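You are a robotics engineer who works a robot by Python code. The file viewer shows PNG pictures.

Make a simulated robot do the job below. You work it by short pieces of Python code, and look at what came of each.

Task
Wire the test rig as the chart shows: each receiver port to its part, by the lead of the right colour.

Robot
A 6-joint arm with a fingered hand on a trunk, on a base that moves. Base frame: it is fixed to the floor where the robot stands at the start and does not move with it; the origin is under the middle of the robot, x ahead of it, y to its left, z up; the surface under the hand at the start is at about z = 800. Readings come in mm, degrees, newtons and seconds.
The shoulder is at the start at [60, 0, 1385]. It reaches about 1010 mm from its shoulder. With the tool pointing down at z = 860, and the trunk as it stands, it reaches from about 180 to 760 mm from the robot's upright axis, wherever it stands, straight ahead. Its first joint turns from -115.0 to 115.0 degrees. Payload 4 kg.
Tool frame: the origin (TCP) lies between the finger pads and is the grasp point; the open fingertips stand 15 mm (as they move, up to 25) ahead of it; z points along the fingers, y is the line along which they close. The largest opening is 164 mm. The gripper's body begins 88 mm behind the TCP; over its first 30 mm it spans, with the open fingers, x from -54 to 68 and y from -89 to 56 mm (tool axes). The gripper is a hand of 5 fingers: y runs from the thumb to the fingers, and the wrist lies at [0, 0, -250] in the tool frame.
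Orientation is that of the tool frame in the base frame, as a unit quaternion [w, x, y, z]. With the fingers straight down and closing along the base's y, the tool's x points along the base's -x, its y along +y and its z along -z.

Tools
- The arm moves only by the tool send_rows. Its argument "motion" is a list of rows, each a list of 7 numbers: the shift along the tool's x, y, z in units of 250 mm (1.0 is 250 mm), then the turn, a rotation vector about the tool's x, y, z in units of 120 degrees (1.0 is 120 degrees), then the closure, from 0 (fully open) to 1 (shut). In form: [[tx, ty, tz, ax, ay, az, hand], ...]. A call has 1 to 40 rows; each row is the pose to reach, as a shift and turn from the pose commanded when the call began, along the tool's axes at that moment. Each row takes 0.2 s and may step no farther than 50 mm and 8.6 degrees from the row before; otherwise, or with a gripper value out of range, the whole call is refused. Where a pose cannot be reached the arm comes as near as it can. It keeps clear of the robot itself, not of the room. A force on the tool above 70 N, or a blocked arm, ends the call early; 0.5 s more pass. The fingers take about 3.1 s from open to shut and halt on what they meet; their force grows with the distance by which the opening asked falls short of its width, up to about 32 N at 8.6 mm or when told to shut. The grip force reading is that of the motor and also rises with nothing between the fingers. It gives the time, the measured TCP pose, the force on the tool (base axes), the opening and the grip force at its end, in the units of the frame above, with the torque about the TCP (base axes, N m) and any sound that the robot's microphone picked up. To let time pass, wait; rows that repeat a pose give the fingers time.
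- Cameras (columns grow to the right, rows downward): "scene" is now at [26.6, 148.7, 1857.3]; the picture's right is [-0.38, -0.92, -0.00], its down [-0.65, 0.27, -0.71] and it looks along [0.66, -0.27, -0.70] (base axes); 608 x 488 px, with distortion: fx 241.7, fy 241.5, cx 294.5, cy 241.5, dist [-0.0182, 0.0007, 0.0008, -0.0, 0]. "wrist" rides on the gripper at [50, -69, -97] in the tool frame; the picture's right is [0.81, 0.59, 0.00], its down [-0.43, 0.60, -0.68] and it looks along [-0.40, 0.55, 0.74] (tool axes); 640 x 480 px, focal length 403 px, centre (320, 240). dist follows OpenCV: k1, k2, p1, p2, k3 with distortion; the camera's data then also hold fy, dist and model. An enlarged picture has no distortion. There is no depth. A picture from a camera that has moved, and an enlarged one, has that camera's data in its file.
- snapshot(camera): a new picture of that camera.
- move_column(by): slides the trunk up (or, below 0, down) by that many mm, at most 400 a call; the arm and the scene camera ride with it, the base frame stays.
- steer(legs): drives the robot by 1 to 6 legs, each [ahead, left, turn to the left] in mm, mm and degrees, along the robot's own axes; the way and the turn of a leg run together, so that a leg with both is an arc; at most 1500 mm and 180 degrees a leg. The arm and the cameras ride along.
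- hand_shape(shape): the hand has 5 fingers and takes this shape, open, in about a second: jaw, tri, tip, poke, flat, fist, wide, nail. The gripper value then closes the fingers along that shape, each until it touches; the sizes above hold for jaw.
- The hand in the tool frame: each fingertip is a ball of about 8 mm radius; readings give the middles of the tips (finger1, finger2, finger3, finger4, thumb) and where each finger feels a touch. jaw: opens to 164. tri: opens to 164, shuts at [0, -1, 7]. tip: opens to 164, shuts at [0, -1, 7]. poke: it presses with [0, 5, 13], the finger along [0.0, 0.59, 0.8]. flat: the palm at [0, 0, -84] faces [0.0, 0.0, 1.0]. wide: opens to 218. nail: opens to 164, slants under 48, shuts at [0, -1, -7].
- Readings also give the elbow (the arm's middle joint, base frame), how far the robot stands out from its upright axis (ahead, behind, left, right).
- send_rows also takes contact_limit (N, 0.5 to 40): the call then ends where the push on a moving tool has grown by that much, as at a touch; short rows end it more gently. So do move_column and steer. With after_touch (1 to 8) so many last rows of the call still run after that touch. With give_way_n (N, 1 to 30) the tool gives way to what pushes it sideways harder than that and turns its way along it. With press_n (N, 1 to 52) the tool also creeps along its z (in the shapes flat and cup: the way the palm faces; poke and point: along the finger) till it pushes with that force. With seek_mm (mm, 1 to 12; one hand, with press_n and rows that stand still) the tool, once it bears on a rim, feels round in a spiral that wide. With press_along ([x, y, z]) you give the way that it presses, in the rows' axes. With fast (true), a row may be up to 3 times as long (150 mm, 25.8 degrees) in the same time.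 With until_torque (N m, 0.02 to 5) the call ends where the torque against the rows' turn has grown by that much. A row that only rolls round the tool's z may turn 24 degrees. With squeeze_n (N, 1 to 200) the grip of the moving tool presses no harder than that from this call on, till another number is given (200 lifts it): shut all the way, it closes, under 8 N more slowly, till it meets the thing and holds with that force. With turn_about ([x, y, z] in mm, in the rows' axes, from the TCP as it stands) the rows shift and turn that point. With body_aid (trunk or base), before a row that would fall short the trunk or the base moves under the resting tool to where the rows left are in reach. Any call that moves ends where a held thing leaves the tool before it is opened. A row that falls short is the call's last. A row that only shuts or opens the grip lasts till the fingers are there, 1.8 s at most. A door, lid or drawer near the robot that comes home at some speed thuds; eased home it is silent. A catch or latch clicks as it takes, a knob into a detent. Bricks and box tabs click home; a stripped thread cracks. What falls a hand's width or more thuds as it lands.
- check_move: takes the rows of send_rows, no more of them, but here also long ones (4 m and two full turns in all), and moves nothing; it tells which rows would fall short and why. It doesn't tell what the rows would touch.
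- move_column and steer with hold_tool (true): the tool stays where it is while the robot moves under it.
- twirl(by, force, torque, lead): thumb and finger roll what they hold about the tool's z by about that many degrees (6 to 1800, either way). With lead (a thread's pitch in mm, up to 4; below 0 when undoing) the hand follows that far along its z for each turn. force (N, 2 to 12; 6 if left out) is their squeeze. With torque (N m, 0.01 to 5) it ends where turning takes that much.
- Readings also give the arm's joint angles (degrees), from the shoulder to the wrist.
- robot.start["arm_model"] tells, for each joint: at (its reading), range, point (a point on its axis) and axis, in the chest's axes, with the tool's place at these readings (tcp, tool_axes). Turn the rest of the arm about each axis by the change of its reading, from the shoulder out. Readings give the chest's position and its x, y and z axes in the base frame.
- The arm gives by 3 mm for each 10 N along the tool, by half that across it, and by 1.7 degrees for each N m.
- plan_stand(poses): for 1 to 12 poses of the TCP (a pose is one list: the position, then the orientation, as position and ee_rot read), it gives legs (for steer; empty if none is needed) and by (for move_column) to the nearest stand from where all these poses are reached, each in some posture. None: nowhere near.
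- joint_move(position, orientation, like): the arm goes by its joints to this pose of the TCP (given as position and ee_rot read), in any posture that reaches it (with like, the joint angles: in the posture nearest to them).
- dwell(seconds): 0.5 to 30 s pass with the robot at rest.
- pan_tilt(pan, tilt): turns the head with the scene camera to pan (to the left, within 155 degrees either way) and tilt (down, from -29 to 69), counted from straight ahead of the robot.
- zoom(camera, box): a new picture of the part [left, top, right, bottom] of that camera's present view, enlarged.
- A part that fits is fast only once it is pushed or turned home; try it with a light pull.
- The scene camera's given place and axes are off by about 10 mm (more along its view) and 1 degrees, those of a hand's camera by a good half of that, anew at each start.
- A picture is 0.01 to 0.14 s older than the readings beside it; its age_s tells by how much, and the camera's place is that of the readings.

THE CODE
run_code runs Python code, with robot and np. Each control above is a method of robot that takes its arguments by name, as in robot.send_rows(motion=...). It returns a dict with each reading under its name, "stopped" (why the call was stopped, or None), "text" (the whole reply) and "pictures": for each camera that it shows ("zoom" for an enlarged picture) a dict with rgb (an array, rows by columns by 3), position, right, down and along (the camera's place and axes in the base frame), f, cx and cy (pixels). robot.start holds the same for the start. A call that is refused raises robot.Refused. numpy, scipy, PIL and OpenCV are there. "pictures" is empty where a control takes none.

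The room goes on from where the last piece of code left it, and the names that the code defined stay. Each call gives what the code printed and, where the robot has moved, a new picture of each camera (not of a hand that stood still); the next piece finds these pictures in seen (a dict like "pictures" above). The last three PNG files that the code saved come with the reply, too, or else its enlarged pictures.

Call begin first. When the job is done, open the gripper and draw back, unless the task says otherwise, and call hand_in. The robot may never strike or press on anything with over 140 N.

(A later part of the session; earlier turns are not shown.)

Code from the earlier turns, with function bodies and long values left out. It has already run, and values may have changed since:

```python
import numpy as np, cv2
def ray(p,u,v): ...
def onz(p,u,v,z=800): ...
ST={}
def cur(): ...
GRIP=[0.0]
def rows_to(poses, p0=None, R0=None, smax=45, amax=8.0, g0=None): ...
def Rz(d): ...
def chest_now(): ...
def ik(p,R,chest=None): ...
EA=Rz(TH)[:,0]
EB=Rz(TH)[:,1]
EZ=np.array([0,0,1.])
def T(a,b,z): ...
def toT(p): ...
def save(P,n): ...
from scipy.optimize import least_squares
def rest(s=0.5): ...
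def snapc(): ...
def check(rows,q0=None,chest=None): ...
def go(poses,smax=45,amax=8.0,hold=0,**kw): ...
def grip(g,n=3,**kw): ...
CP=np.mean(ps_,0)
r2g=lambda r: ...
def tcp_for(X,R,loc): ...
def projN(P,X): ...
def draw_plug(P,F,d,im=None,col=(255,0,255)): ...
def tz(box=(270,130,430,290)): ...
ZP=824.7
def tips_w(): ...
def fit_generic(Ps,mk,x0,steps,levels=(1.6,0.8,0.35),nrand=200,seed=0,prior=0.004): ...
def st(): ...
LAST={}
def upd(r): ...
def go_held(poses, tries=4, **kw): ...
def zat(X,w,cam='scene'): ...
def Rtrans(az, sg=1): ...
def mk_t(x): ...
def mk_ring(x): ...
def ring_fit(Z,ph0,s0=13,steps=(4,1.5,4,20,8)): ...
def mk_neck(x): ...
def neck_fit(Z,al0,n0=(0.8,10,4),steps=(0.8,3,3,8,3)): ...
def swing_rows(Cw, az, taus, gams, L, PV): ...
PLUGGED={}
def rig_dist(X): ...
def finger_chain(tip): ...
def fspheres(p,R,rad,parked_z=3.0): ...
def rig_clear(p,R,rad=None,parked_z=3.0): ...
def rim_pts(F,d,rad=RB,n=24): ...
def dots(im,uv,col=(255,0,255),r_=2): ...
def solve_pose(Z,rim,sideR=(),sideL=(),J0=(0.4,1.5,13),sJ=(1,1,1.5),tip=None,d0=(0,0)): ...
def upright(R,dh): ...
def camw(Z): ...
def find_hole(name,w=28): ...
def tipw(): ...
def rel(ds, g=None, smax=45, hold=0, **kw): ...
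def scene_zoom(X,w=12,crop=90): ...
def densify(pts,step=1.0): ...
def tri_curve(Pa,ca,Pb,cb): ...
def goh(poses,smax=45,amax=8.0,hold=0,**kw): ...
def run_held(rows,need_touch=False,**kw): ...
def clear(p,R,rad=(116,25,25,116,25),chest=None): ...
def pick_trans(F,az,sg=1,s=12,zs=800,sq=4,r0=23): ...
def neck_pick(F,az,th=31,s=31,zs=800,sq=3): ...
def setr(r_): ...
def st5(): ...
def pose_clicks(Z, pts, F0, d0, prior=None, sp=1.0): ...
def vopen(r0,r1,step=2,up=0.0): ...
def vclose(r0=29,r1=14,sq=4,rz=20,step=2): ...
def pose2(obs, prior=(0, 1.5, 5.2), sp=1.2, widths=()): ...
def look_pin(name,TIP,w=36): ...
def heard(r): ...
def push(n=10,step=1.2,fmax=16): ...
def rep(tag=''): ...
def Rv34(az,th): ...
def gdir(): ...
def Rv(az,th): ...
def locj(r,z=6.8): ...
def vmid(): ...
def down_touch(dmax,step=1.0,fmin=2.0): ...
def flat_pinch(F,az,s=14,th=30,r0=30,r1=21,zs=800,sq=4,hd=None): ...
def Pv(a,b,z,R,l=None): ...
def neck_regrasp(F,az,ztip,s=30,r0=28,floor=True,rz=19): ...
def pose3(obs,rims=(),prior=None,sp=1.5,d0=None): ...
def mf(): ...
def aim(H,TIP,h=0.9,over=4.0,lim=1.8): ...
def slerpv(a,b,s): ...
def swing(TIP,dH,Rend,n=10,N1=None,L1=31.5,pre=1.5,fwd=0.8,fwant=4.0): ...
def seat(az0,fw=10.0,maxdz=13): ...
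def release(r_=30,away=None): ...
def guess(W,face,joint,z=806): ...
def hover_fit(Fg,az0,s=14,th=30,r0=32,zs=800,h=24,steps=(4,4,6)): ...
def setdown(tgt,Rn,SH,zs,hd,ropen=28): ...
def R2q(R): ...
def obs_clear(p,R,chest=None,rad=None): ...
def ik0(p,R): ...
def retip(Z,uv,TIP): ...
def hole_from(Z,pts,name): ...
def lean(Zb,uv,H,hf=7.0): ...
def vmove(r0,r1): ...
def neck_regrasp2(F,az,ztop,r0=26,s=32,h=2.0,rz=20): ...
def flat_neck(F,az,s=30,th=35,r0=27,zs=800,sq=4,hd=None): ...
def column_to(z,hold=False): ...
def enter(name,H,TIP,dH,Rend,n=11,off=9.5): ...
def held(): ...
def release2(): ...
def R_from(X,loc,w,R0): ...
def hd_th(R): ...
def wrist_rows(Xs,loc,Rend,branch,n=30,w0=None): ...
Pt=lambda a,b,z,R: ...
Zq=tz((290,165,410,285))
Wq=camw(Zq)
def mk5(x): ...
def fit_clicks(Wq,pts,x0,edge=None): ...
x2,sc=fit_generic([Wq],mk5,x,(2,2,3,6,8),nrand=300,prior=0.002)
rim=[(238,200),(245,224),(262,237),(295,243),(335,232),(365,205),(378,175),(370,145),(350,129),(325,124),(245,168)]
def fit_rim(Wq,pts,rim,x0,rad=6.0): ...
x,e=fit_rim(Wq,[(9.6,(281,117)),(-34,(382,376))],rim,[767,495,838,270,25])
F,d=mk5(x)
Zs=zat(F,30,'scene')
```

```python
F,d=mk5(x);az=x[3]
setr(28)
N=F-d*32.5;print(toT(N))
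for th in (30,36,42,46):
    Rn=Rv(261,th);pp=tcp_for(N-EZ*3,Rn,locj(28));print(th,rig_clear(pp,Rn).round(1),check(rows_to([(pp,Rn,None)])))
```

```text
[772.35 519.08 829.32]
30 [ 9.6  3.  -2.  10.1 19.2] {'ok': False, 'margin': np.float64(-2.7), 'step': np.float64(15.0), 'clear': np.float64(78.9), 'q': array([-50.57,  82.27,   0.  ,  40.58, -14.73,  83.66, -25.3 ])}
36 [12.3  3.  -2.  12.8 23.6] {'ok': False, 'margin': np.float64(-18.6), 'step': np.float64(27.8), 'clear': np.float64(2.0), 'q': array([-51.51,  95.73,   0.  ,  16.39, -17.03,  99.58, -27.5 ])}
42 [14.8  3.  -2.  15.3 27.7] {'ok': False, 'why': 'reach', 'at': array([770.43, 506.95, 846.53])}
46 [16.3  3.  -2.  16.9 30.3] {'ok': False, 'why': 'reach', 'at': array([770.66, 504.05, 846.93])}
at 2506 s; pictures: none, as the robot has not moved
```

```python
m=vmid();M=T(*m)
Rn=Rv(261,28)
P=[(tcp_for(M+EZ*2,Rv(270,15),locj(28)),Rv(270,15),None),(tcp_for(M+EZ*2,Rn,locj(28)),Rn,None)]
N0=N.copy();N0[2]=ZP+1+10
P+=[(tcp_for(N0,Rn,locj(28)),Rn,None)]
print(check(rows_to(P)))
go(P,smax=5,amax=4,hold=2);rest();st5();print(tips_w())
Zq=tz((270,150,430,270));save(Zq,'a.png')
```

```text
{'ok': False, 'margin': np.float64(0.9), 'step': np.float64(11.1), 'clear': np.float64(99.9), 'q': array([-50.23,  78.43,   0.  ,  46.12, -14.07,  80.13, -25.26])}
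Traceback (most recent call last):
  File "code397", line 7, in <module>
    go(P,smax=5,amax=4,hold=2);rest();st5();print(tips_w())
    ~~^^^^^^^^^^^^^^^^^^^^^^^^
  File "code21", line 46, in go
    return run_rows(rows,**kw)
  File "code21", line 25, in run_rows
    if not c['ok'] and not force: raise Halt(str(c))
                                  ^^^^^^^^^^^^^^^^^^
Halt: {'ok': False, 'margin': np.float64(0.9), 'step': np.float64(5.7), 'clear': np.float64(99.9), 'q': array([-50.23,  78.43,   0.  ,  46.12, -14.07,  80.13, -25.26])}
at 2506 s; pictures: none, as the robot has not moved
```

```python
c0,C0=chest_now();print(c0,ST['trunk travel left (down, up)'])
for dz in (0,-40,-80,-120,-160):
    for th in (28,34,40):
        Rn_=Rv(261,th);N1=N.copy();N1[2]=ZP+1;pp=tcp_for(N1,Rn_,locj(28))
        qs=ik(pp,Rn_,(c0+EZ*dz,C0));print(dz,th,qs[0].round(0) if qs else None,round(clear(pp,Rn_,(28,)*5,(c0+EZ*dz,C0)) or -1))
```

```text
[ 284.2  -27.9 1239.5] [-765.0, 225.0]
0 28 [-50.  80.   0.  45. -14.  80. -25.] 91
0 34 [-51.  89.   0.  29. -16.  92. -26.] 41
0 40 None -1
-40 28 [-50.  74.   0.  49. -14.  81. -25.] 85
-40 34 [-51.  82.   0.  36. -16.  92. -26.] 44
-40 40 None -1
-80 28 [-50.  70.   0.  52. -14.  83. -26.] 74
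-80 34 [-51.  77.   0.  41. -16.  93. -26.] 39
-80 40 [-52.  88.   0.  20. -19. 107. -29.] -31
-120 28 [-50.  66.   0.  54. -14.  85. -26.] 56
-120 34 [-51.  72.   0.  44. -16.  94. -27.] 26
-120 40 [-52.  81.   0.  28. -19. 106. -28.] -28
-160 28 [-50.  62.   0.  55. -14.  88. -27.] 38
-160 34 [-51.  68.   0.  45. -16.  97. -27.] 10
-160 40 [-52.  76.   0.  31. -19. 107. -29.] -38
at 2506 s; pictures: none, as the robot has not moved
```

```python
Rn=Rv(262,26.5)
P=[(tcp_for(M+EZ*2,Rv(270,15),locj(28)),Rv(270,15),None),(tcp_for(M+EZ*2,Rn,locj(28)),Rn,None)]
P+=[(tcp_for(N0,Rn,locj(28)),Rn,None)]
print(check(rows_to(P)))
go(P,smax=5,amax=4,hold=2);rest();st5();print(tips_w())
Zq=tz((270,150,430,270));save(Zq,'a.png')
```

```text
{'ok': True, 'margin': np.float64(3.8), 'step': np.float64(9.6), 'clear': np.float64(109.0), 'q': array([-50.09,  76.6 ,   0.  ,  49.38, -13.96,  77.17, -25.96])}
r [28.1 27.9 27.8 27.4 27.8] z [7.3 7.1 7.1 5.4 7. ] touch None F [-0.04, 0.43, 0.17] ff 0.0
[[741.63 495.92 849.72]
 [756.85 522.01 836.06]
 [788.36 516.98 836.31]
 [794.01 488.47 851.81]
 [765.45 474.73 858.78]]
at 2510 s; pictures: scene, wrist, a.png
```

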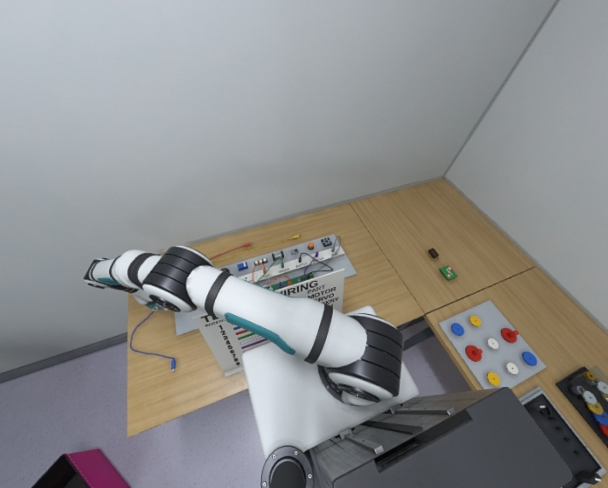

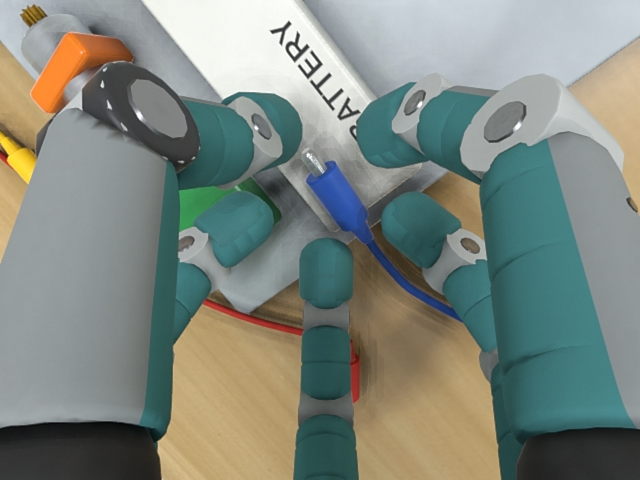

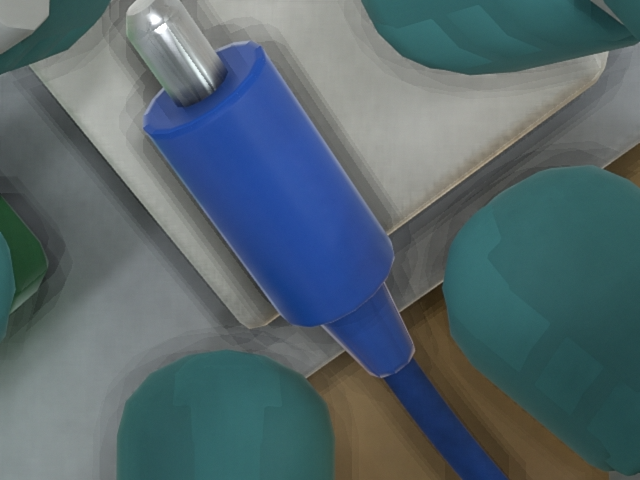

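```python
Wq2=camw(Zq)
x3,sc=fit_generic([Wq2],mk5,x,(2,2,2,5,6),nrand=300,prior=0.002);print(x3,sc)
F,d=mk5(x3);save(draw_plug(Wq2,F,d),'a.png');print([toT(F-d*s) for s in (-9.6,0,12,24,34)])
x4,sc=fit_generic([Wq,Wq2],mk5,x3,(2,2,2,5,6),nrand=300,prior=0.002);print(x4,sc)
print(toT(onz(Wq2,450,195,ZP)),toT(onz(Wq2,255,327,ZP)))
```

```text
[767.49 490.61 838.67 258.12  21.42] 0.4630120770258013
[array([765.65, 481.87, 842.17]), array([767.49, 490.61, 838.67]), array([769.79, 501.55, 834.29]), array([772.09, 512.48, 829.91]), array([774.01, 521.59, 826.26])]
[766.5  489.59 839.11 258.39  15.79] 0.3522282448179278
[760.02 513.18 824.7 ] [783.66 512.41 824.7 ]
at 2510 s; pictures: a.png
```

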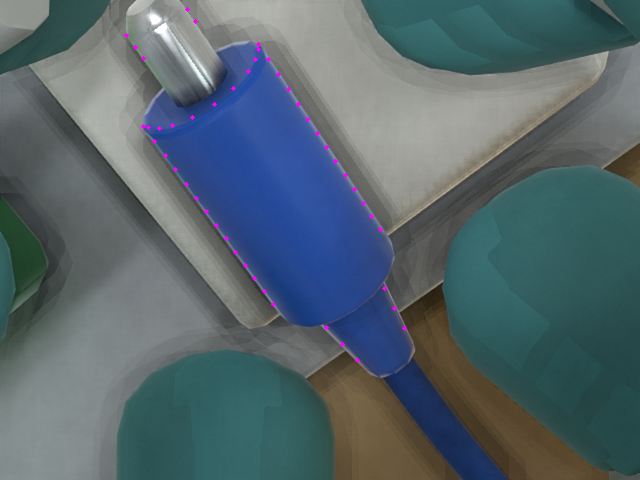

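```python
p,R=cur();m=vmid();dd=np.array([773.0,521.0])-m[:2]
rel([EA*dd[0]+EB*dd[1]],hold=1)
rows=[[*map(float,(locj(28)-locj(r_))/250),0,0,0,r2g(r_)] for r_ in (26,24,22,22,22)]
upd(robot.send_rows(motion=rows));GRIP[0]=r2g(22);setr(22);st5();print(tips_w())
for i in range(3):
    rel([-EZ*2],hold=1);print(vmid(),LAST.get('touch'),mf())
Zq=tz((260,140,420,260));save(Zq,'a.png')
```

```text
r [21.2 21.6 21.1 22.1 22.5] z [7.3 7.2 7.3 5.2 5.2] touch None F [0.15, -0.18, -0.02] ff 0.0
[[749.21 501.   845.76]
 [759.89 521.64 835.04]
 [784.54 517.38 835.25]
 [789.76 495.57 847.87]
 [767.08 485.1  854.59]]
[772.11 521.16 833.96] None [-0.3  0.4  0.2]
[772.09 520.4  832.26] None [0.7 0.2 0.5]
[770.5  520.66 830.36] None [ 0.4  0.1 -0.1]
at 2514 s; pictures: scene, wrist, a.png
```

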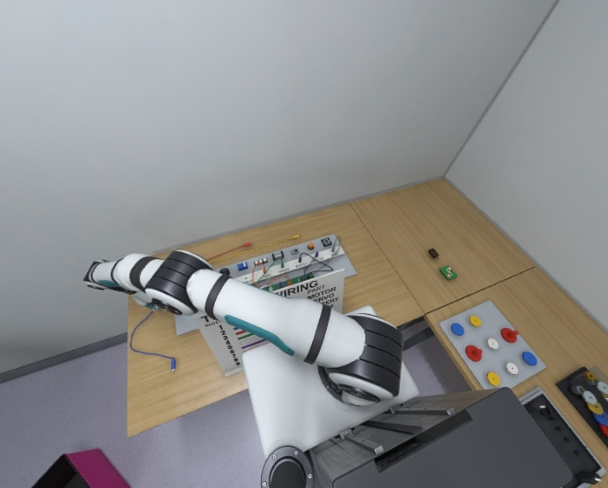

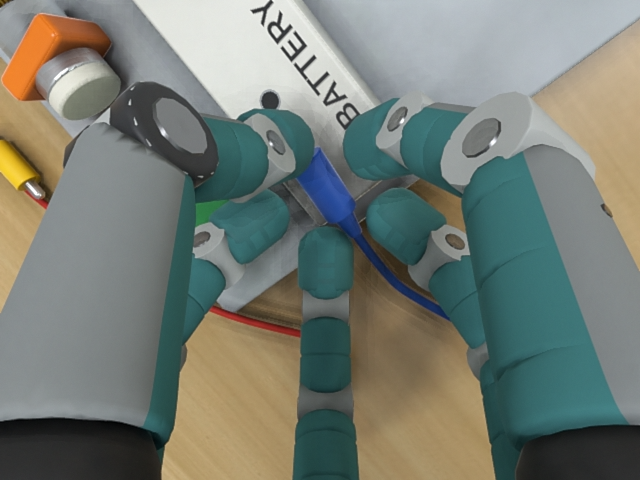

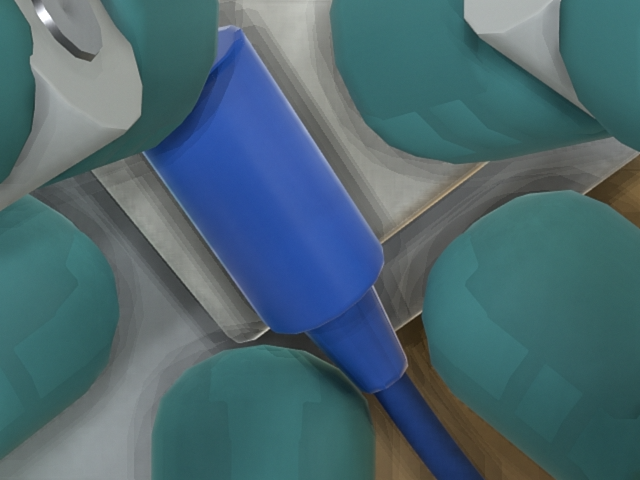

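```python
m=vmid();dd=np.array([773.0,521.8])-m[:2]
rel([EA*dd[0]+EB*dd[1]],hold=1)
for i in range(4):
    if vmid()[2]<826.8: break
    rel([-EZ*1.5],hold=1);print(vmid(),LAST.get('touch'),mf())
Zq=tz((260,140,420,260));save(Zq,'a.png')
```

```text
[774.11 520.95 828.96] None [-0.2 -0.1  0.6]
[774.88 521.86 828.37] None [-0.1 -0.3 -0.3]
[773.39 521.18 826.84] None [-0.1 -0.2  0.5]
[775.05 523.64 826.06] None [ 0.1 -0.1 -0.7]
at 2517 s; pictures: scene, wrist, a.png
```

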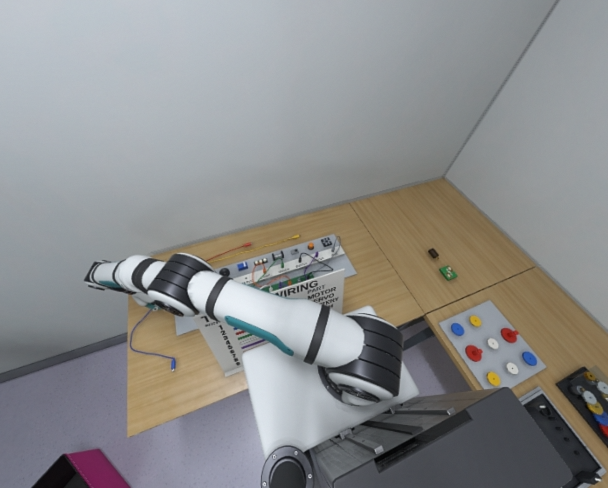

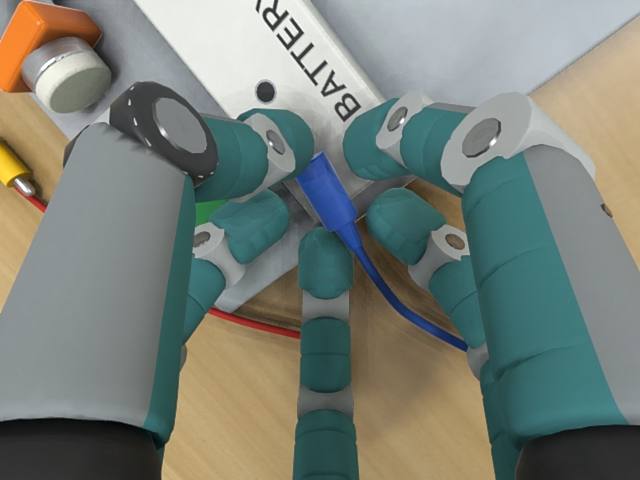

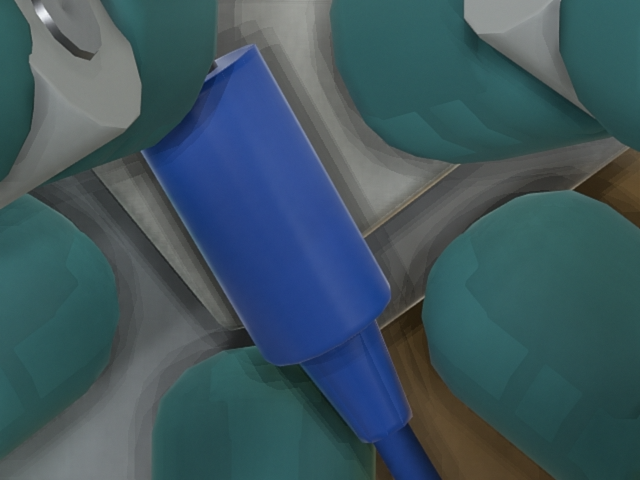

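```python
rest();Wq2=camw(tz((260,140,420,260)))
x3,sc=fit_generic([Wq2],mk5,[768,492,833,258,6],(2,3,2,5,8),nrand=300,prior=0.002);print(x3,sc)
F,d=mk5(x3);save(draw_plug(Wq2,F,d),'a.png');print([toT(F-d*s) for s in (-9.6,0,24,32.5)]);print(tips_w())
```

```text
[769.83 494.69 834.16 258.13   6.49] 0.4526059747933077
[array([767.86, 485.36, 835.24]), array([769.83, 494.69, 834.16]), array([774.73, 518.03, 831.45]), array([776.47, 526.29, 830.49])]
[[752.54 504.69 836.62]
 [762.1  525.94 826.14]
 [787.87 521.08 826.18]
 [793.08 499.27 838.8 ]
 [770.39 488.8  845.48]]
at 2517 s; pictures: scene, wrist, a.png
```

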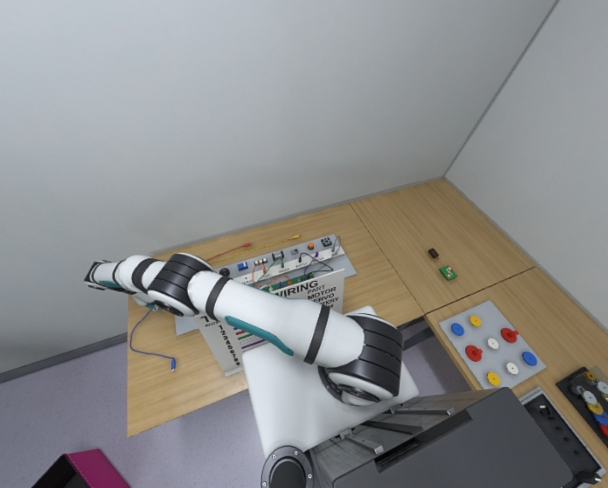

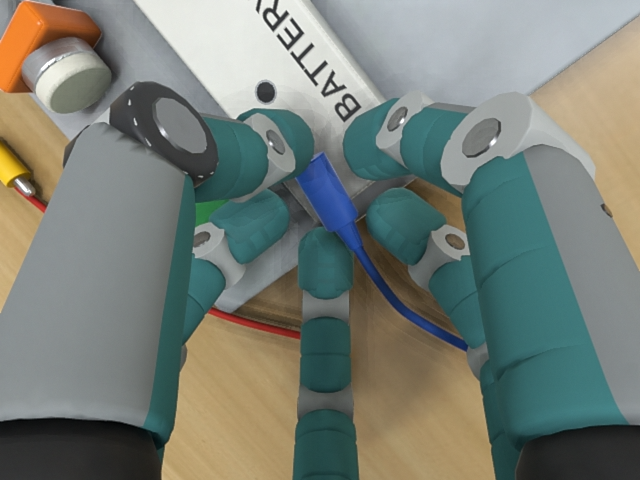

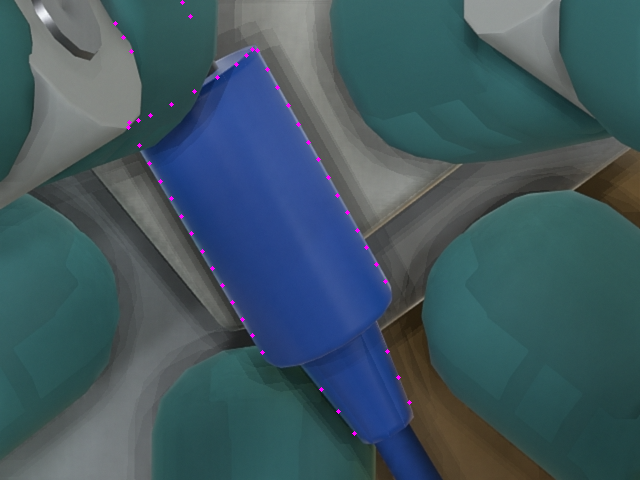

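```python
vclose(22,14,4,19,step=1)
Zq=tz((230,130,450,295));save(Zq,'a.png')
```

```text
None
r [13.8 17.8 17.3 15.7 20. ] z [4.1 5.2 4.1 4.6 6.1] touch [None, [6.0, 10.0, 4.2], [-5.4, 9.9, 5.2], None, [0.8, -14.2, 8.8]] F [-0.6, -0.3, 0.8] ff 4.3
at 2520 s; pictures: scene, wrist, a.png
```

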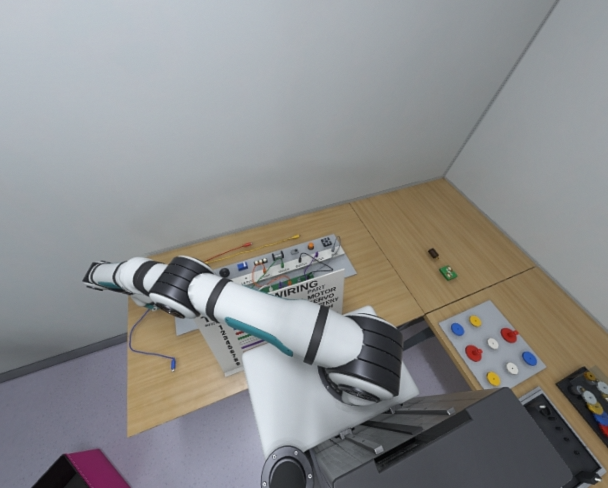

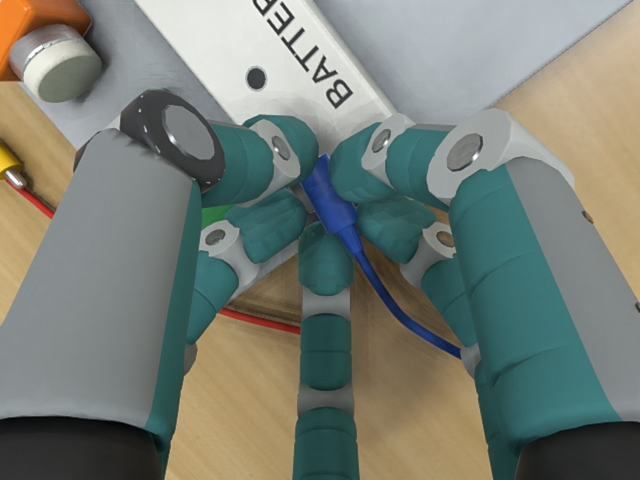

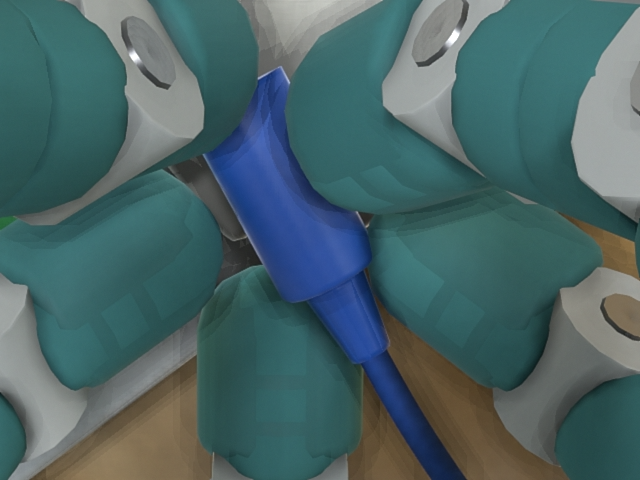

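```python
rel([EZ*4,EZ*12,EZ*28],smax=6,hold=2);st5()
grip(1.0,n=5,squeeze_n=6.5);st5()
Zq=tz((230,90,450,255));save(Zq,'a.png')
```

```text
r [13.2 15.3 14.7 14.5 14.8] z [4.  4.7 5.6 4.  4.8] touch [None, [3.3, 9.9, 3.4], [-3.3, 8.8, 3.7], None, None] F [0.22, -0.2, -0.16] ff 2.5
r [12.7 15.3 14.7 13.8 14.8] z [2.8 4.7 5.6 4.4 4.8] touch [None, [2.8, 8.8, 4.1], [-2.8, 9.3, 3.7], None, None] F [-0.02, -0.01, -0.01] ff 3.9
at 2523 s; pictures: scene, wrist, a.png
```

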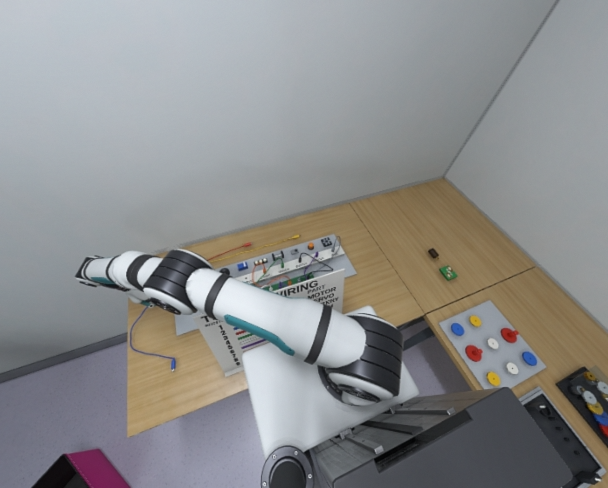

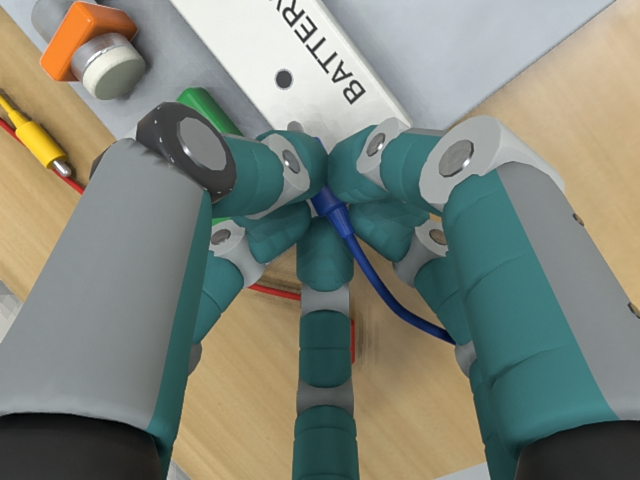

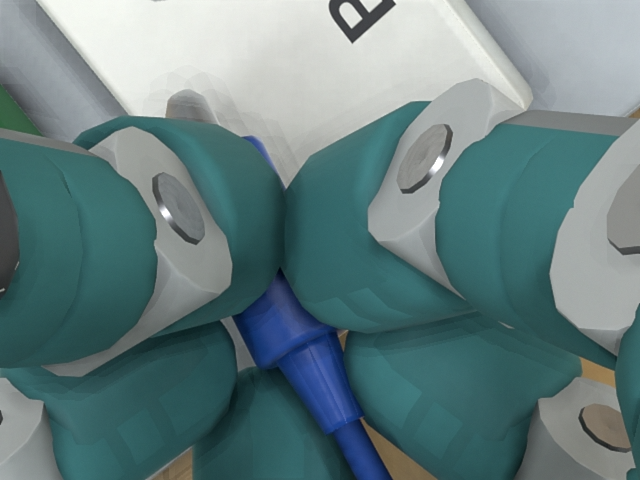

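```python
LJ=locj(9,5.5);setr(15)
P=[Pv(770,520,900,Rv(270,15)),Pv(770,450,935,Rv(280,0)),Pv(768,330,940,Rv(292,-8)),Pv(766,252,925,Rv(295,-12))]
c=check(rows_to(P));print(c)
goh(P,smax=15,amax=5,hold=2);rest();st5()
Za=tz((255,85,355,160)); Zb=tz((280,175,380,250));save(Za,'a.png');save(Zb,'b.png')
```

```text
{'ok': True, 'margin': np.float64(10.5), 'step': np.float64(13.7), 'clear': np.float64(145.8), 'q': array([ -15.08,   35.43,    0.  ,  114.51,   21.78,   33.97, -118.45])}
r [11.7 13.5 14.  12.1 14.3] z [3.  5.  4.9 4.3 5.2] touch [[6.9, -1.7, 4.4], [4.0, 7.6, 3.5], [-3.8, 7.1, 3.4], None, [0.4, -7.7, 7.8]] F [-0.18, 0.01, 0.42] ff 4.6
at 2529 s; pictures: scene, wrist, a.png, b.png
```

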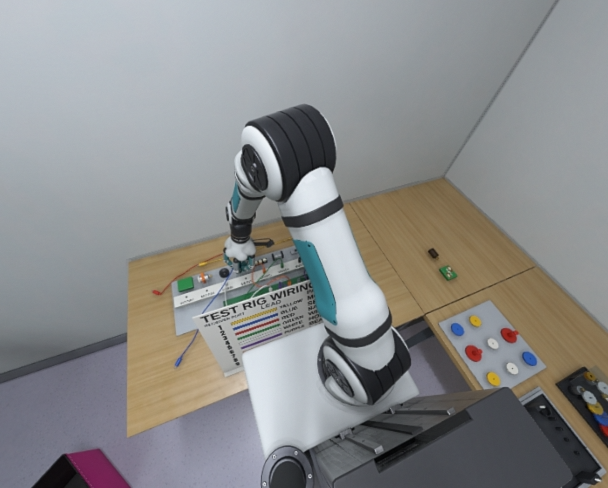

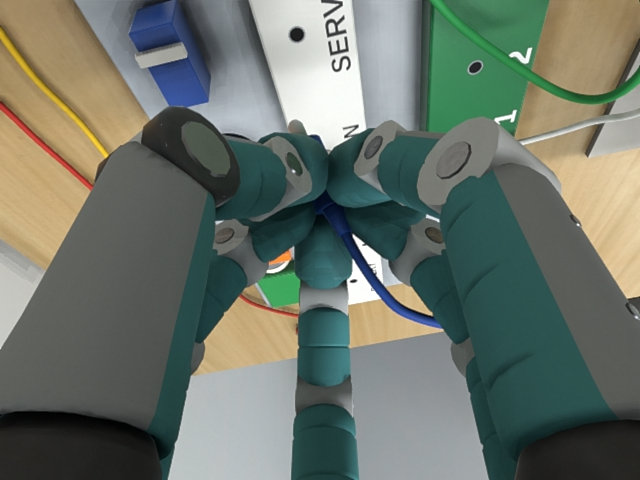

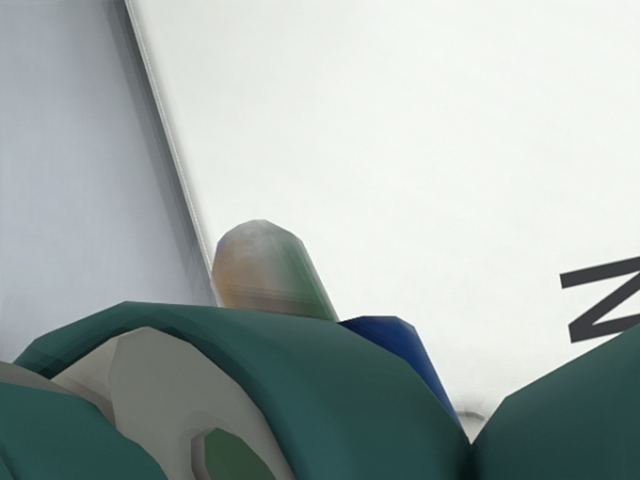

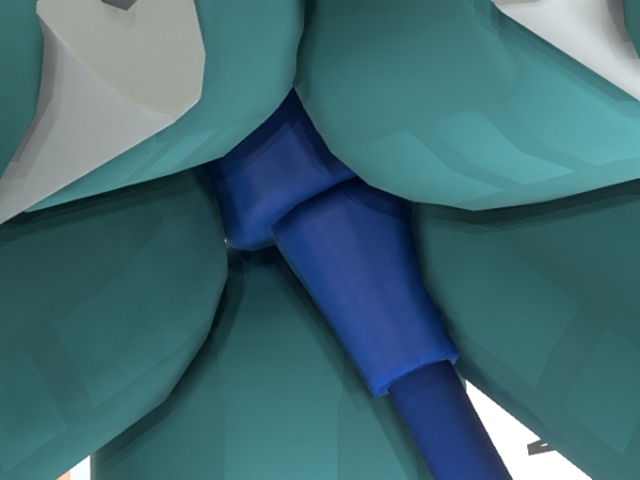

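```python
F,d=pose3([(Za,6.9,(260,266)),(Zb,-34,(416,374))],prior=[0,7,4.5])
TIP=F+6.9*d;dH=d
H,im=find_hole('SERVO');save(im,'b.png')
p,R=cur();print(toT(p+R@TIP),toT(R@dH),toT(H))
t=H+EZ*10-(p+R@TIP);print(toT(t))
rel([t*[1,1,0],t],smax=8,hold=2);rest();st5()
Z,W,H=look_pin('SERVO',TIP)
```

```text
F [ -0.09 -12.8   24.38] d [-0.   -0.71  0.71] tilt 44.9 tip [ -0.1  -17.67  29.27] J [-0.03 11.18  0.28] res 0.02
hole SERVO [ 0.66 -0.08  3.26] 0.69
[775.81 233.89 896.65] [ 0.23 -0.49 -0.84] [770.76 238.26 824.69]
[ -5.05   4.37 -61.96]
r [11.7 12.2 13.1 11.4 12.9] z [3.  4.9 4.4 3.4 4.4] touch [[6.2, -3.2, 5.0], [3.8, 6.7, 4.0], [-4.6, 6.4, 4.2], [-5.3, -2.0, 5.8], None] F [0.01, 0.22, -0.35] ff 5.5
hole [-0.58 -0.1 ] 0.56 tip px [316.83 307.46]
at 2536 s; pictures: scene, wrist, b.png, a.png
```

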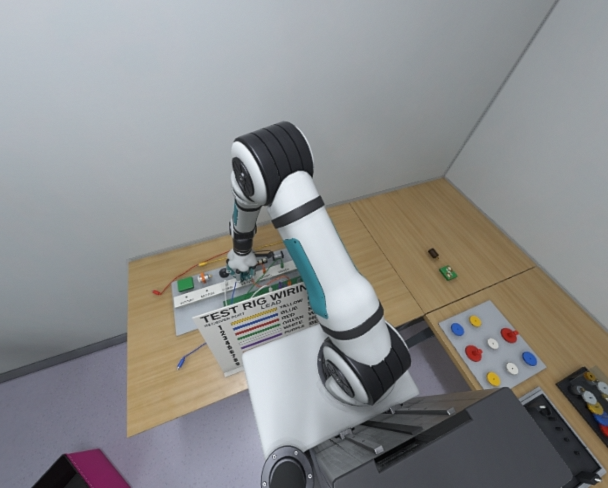

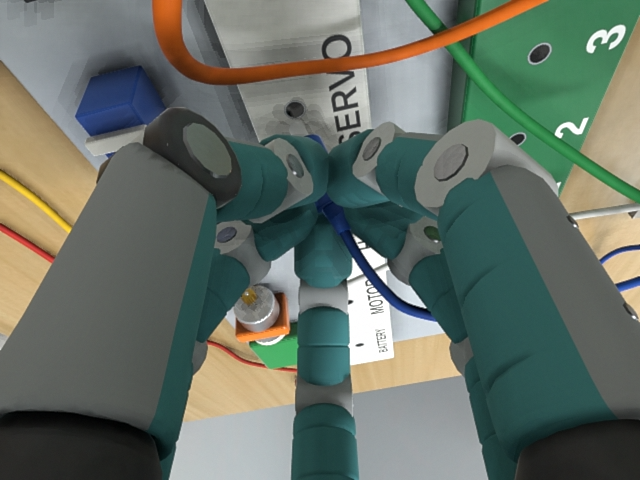

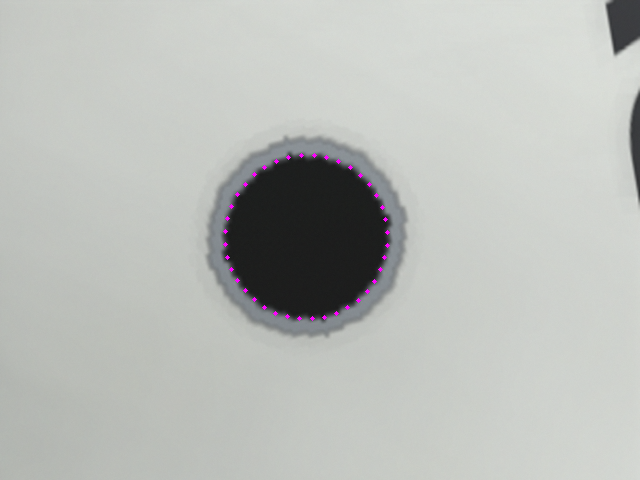

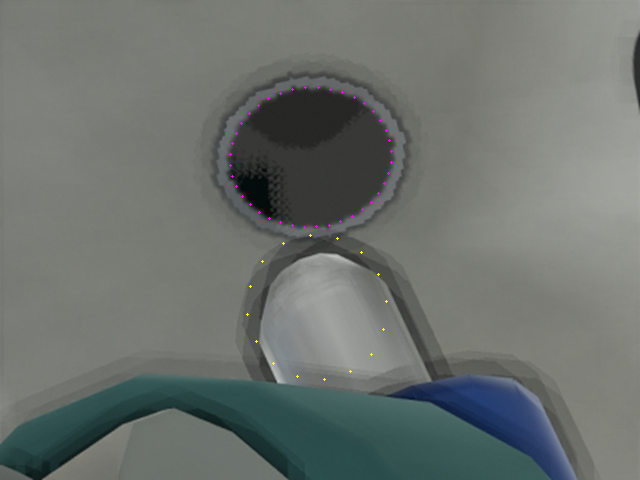

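```python
grip(1.0,n=2,squeeze_n=5);rest();st5()
Za=tz((255,85,355,160)); Zb=tz((280,175,380,250));save(Za,'a.png');save(Zb,'b.png')
```

```text
r [11.7 13.6 13.  12.5 13.7] z [3.  4.8 4.3 4.3 5.1] touch [[6.2, -2.9, 5.6], [3.6, 6.8, 3.4], [-3.8, 6.4, 4.4], [-6.7, -1.3, 5.1], None] F [0.27, -0.04, -0.17] ff 4.3
at 2540 s; pictures: scene, wrist, a.png, b.png
```

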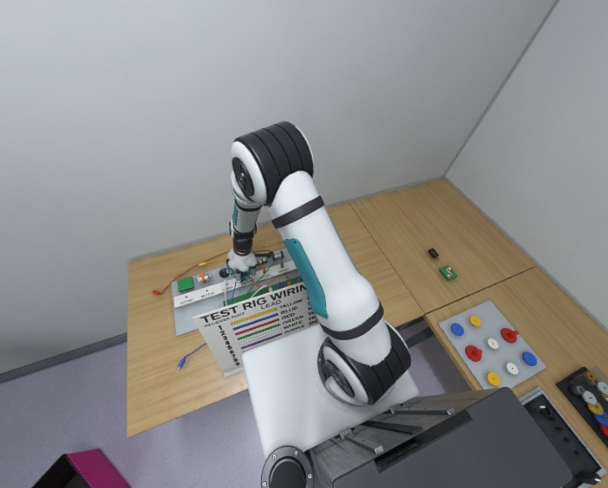

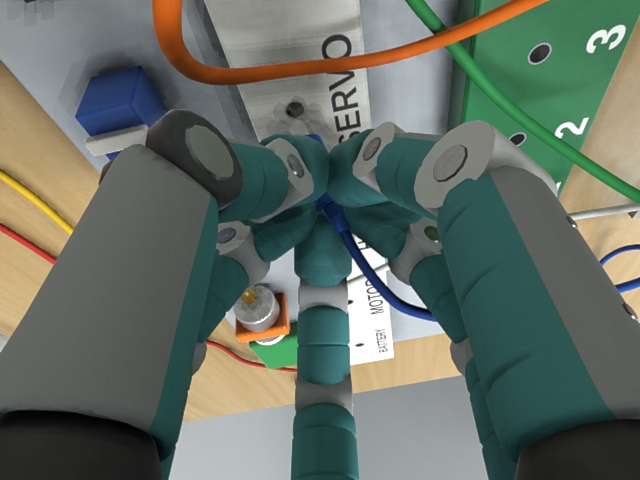

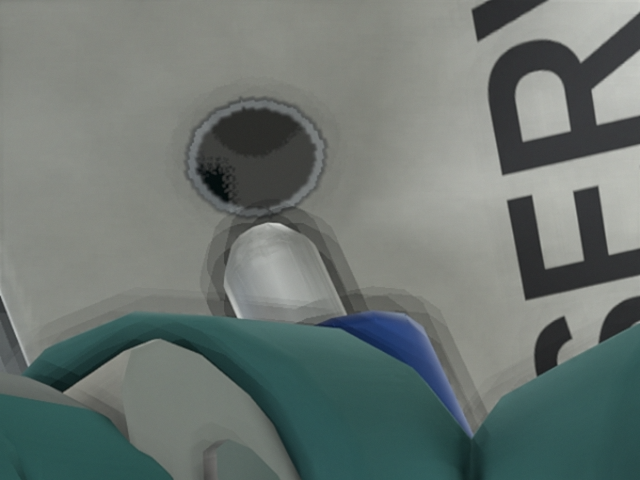

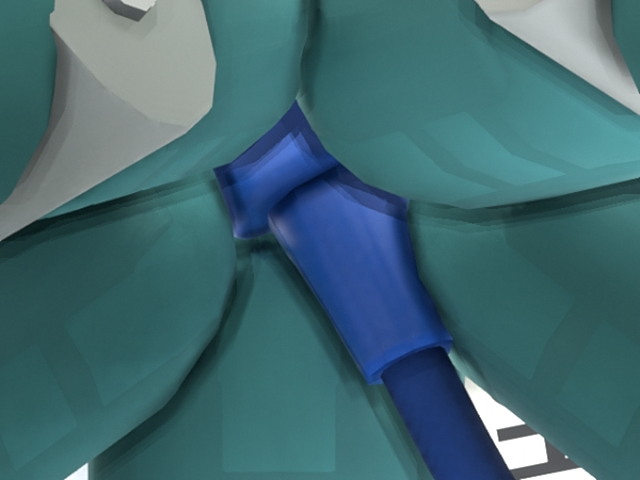

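```python
F,d=pose3([(Za,6.9,(271,270)),(Zb,-34,(410,362))],prior=[0,6.5,4.5])
TIP=F+6.9*d;dH=d
Z,W,H=look_pin('SERVO',TIP)
Zh,Zb=enter('SERVO',H,TIP,dH,Rv(295,-5),n=10,off=6)
```

```text
F [ -0.36 -11.9   26.  ] d [-0.02 -0.65  0.76] tilt 40.7 tip [ -0.48 -16.39  31.23] J [ 0.21 10.25  0.2 ] res 0.06
hole [-0.58 -0.16] 0.54 tip px [323.19 313.02]
t [ 0.12 -2.15 -7.2 ] los 37.0
along 0.8 [-0.51  1.07  1.91]
hole [-0.2   0.07] 0.45 tip px [323.19 313.02]
L0 33.9 N0 [0.09 5.7  5.5 ]
1 [-0.6  1.5  3. ] 0.3 [] 
2 [-0.8  0.7  1.7] 0.9 [] stopped in row 2: the held thing left th
3 [-0.5  1.8  3.9] 1.0 [] 
4 [-1.1  1.4  3.9] 1.0 [] 
5 [-0.4  1.   3.2] 1.2 [] 
6 [-1.1  1.   3.2] 1.5 [] 
7 [-1.   1.3  4. ] 1.5 [] 
8 [-0.6  0.3  3.5] 1.6 [] 
9 [0.4 1.8 3.6] 1.7 [] 
10 [-0.5  0.9  2.8] 2.1 [] 
r [10.9 12.4 11.5 11.4 12.3] z [4.1 5.6 5.2 3.8 5. ] touch [None, [4.9, 4.5, 7.9], [-4.1, 5.0, 8.4], None, None] F [-0.2, 1.0, 2.8] ff 5.5
at 2552 s; pictures: scene, wrist, a.png, b.png, c.png
```

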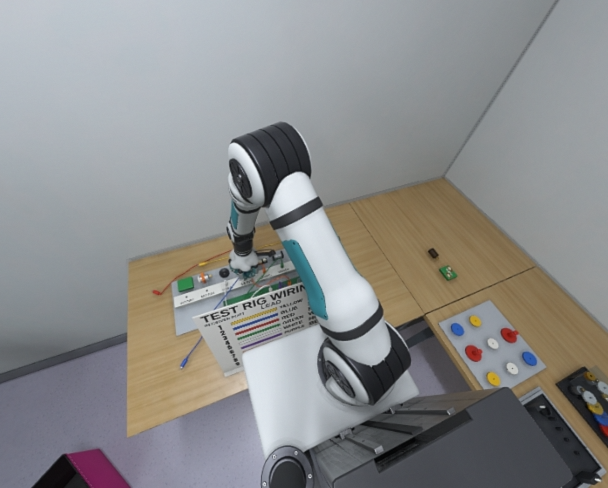

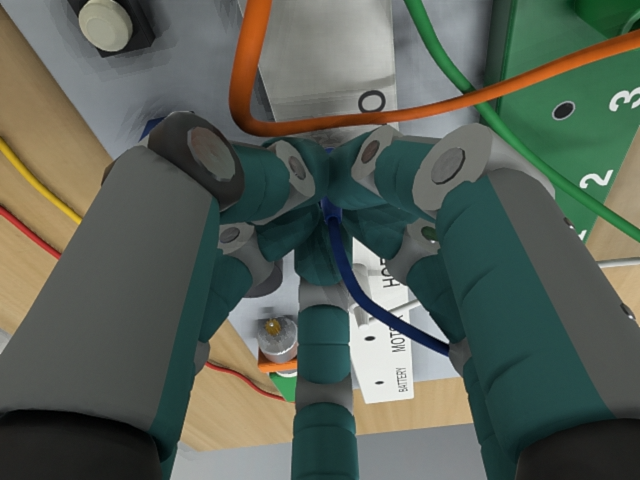

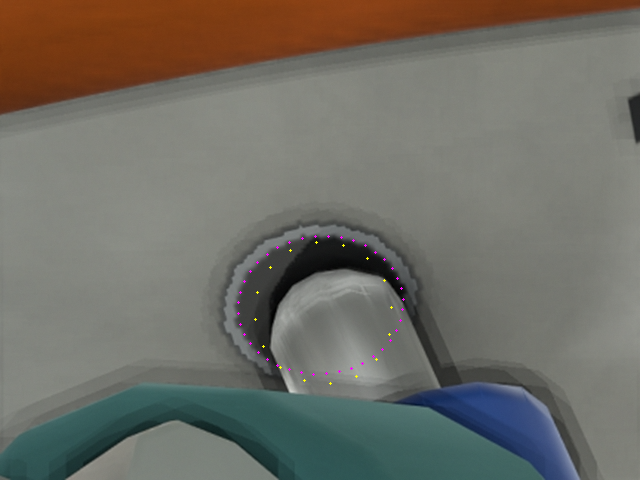

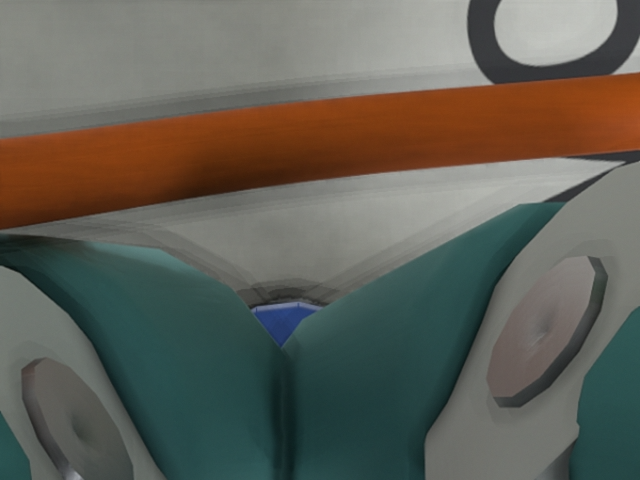

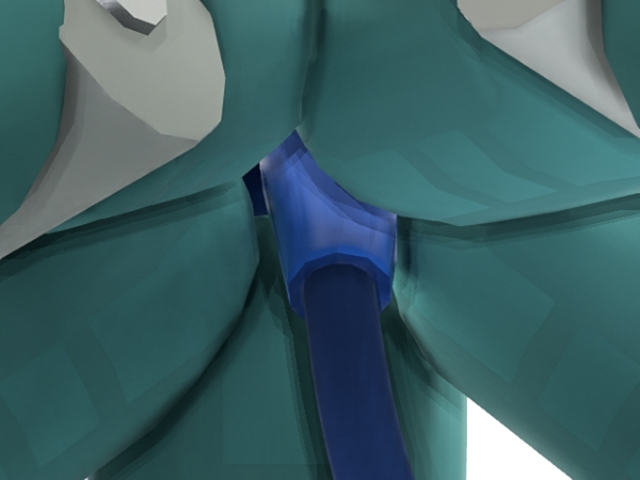

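```python
print(toT(onz(camw(Zh),285,340,ZP)-H), projN(camw(Zh),H))
e=lean(Zb,(341,293),H)
rel([-e*0.78-EZ],hold=1)
ok=seat(0,fw=10,maxdz=18);print(ok);st5()
```

```text
[1.21 0.35 0.01] [303.3  331.05]
joint off [ 1.74 -4.16  0.  ] deg 6.0
(0, 0) 5.8 [-0.3 -0.9  6.3] True
seated [-0.5  0.6 10.1] [772.3  236.76 848.53]
True
r [10.9 12.4 10.8 11.4 12.3] z [4.1 3.9 4.4 3.9 5. ] touch [[6.0, -2.8, 5.7], [4.1, 5.2, 7.8], [-5.3, 5.2, 6.9], [-6.3, -2.0, 6.1], None] F [-0.3, 0.7, 10.1] ff 5.0
at 2561 s; pictures: scene, wrist
```

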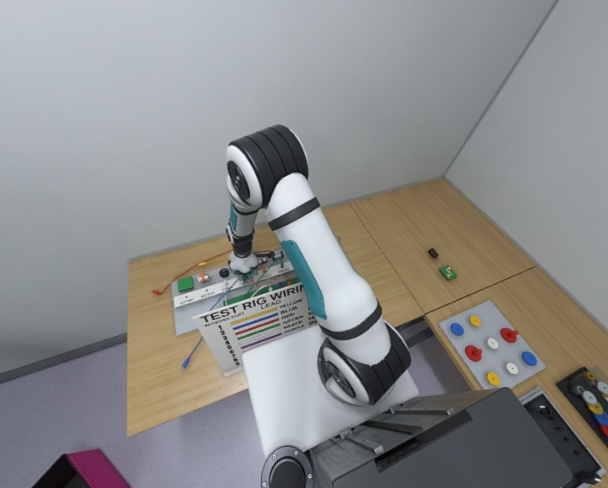

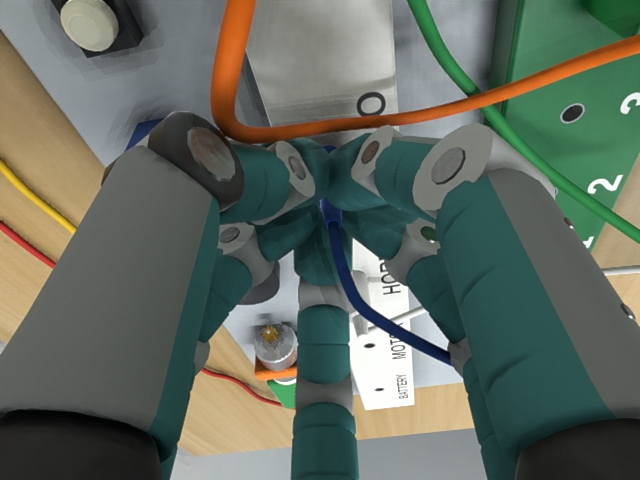

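```python
PLUGGED['SERVO']='blue'
def safe_up(steps,lim=1.5):
    for d_ in steps:
        rel([d_],smax=8,hold=2);f=mf()
        print(toT(cur()[0]).round(0),toT(f).round(1),LAST.get('touch'))
        if np.linalg.norm(f)>lim: print('force!');return False
    return True
rel([EZ*3])
grip(r2g(22),n=3,squeeze_n=4);setr(22);st5()
safe_up([EZ*12,EZ*12,EZ*15,EZ*15,EZ*20])
```

```text
stop: stopped in row 1: the held thing left the tool; the commanded pose is 
r [22.2 22.2 21.8 21.2 22.1] z [6.8 7.  6.7 6.8 6.8] touch None F [0.1, -0.07, 0.65] ff 0.0
[772. 235. 868.] [-0.2 -0.2  0.1] None
[773. 234. 879.] [ 0.3 -0.   0.2] None
[772. 235. 895.] [-0.2 -0.4 -0.4] None
[772. 236. 910.] [ 0.2  0.1 -0.2] None
[770. 235. 929.] [-0.2  0.1 -0.4] None
at 2568 s; pictures: scene, wrist
```

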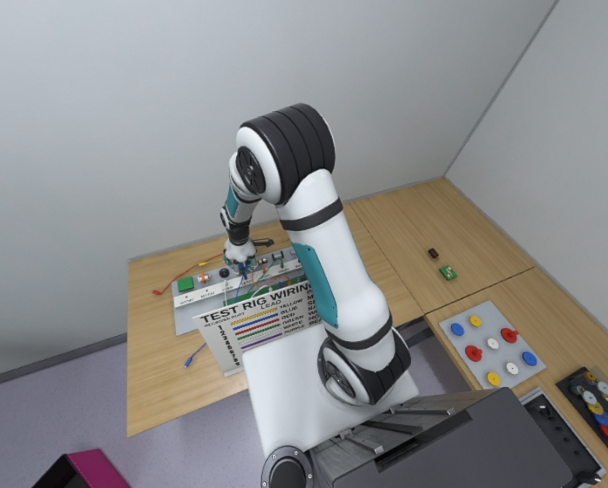

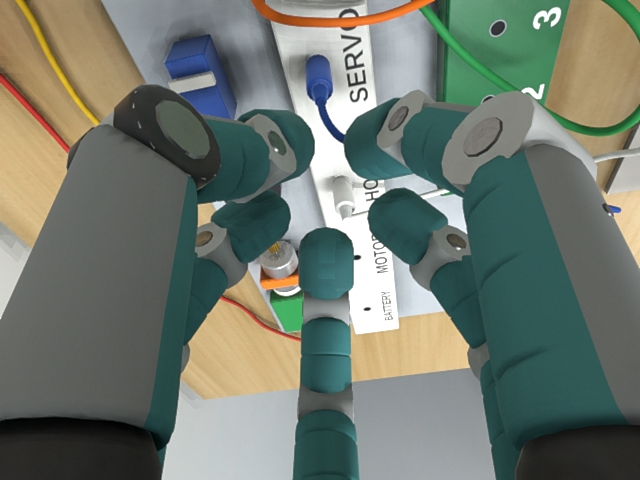

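```python
LJ=locj(29);setr(29)
P=[(T(765,260,990),Rv(280,-5),r2g(29)),(T(720,420,1000),Rv(210,5),None),(T(620,530,960),Rv(140,15),None)]
print(check(rows_to(P)));go(P,smax=30,hold=2);rest()
```

```text
{'ok': True, 'margin': np.float64(29.9), 'step': np.float64(12.0), 'clear': np.float64(60.0), 'q': array([-51.18,  37.99,   0.  , 102.95,  23.2 ,  41.  ,  73.32])}
at 2577 s; pictures: scene, wrist
```

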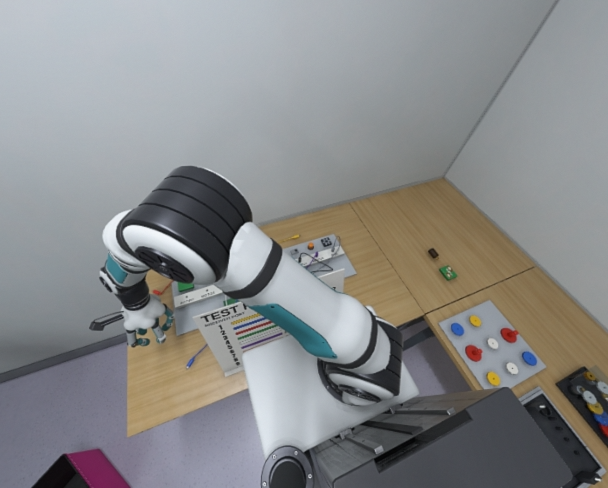

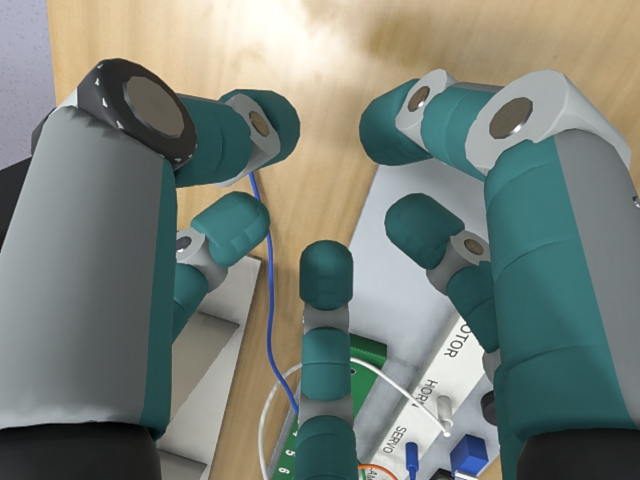

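```python
rel([-EA*50],hold=2);rest();W=snapc()
```

```text
at 2583 s; pictures: scene, wrist
```

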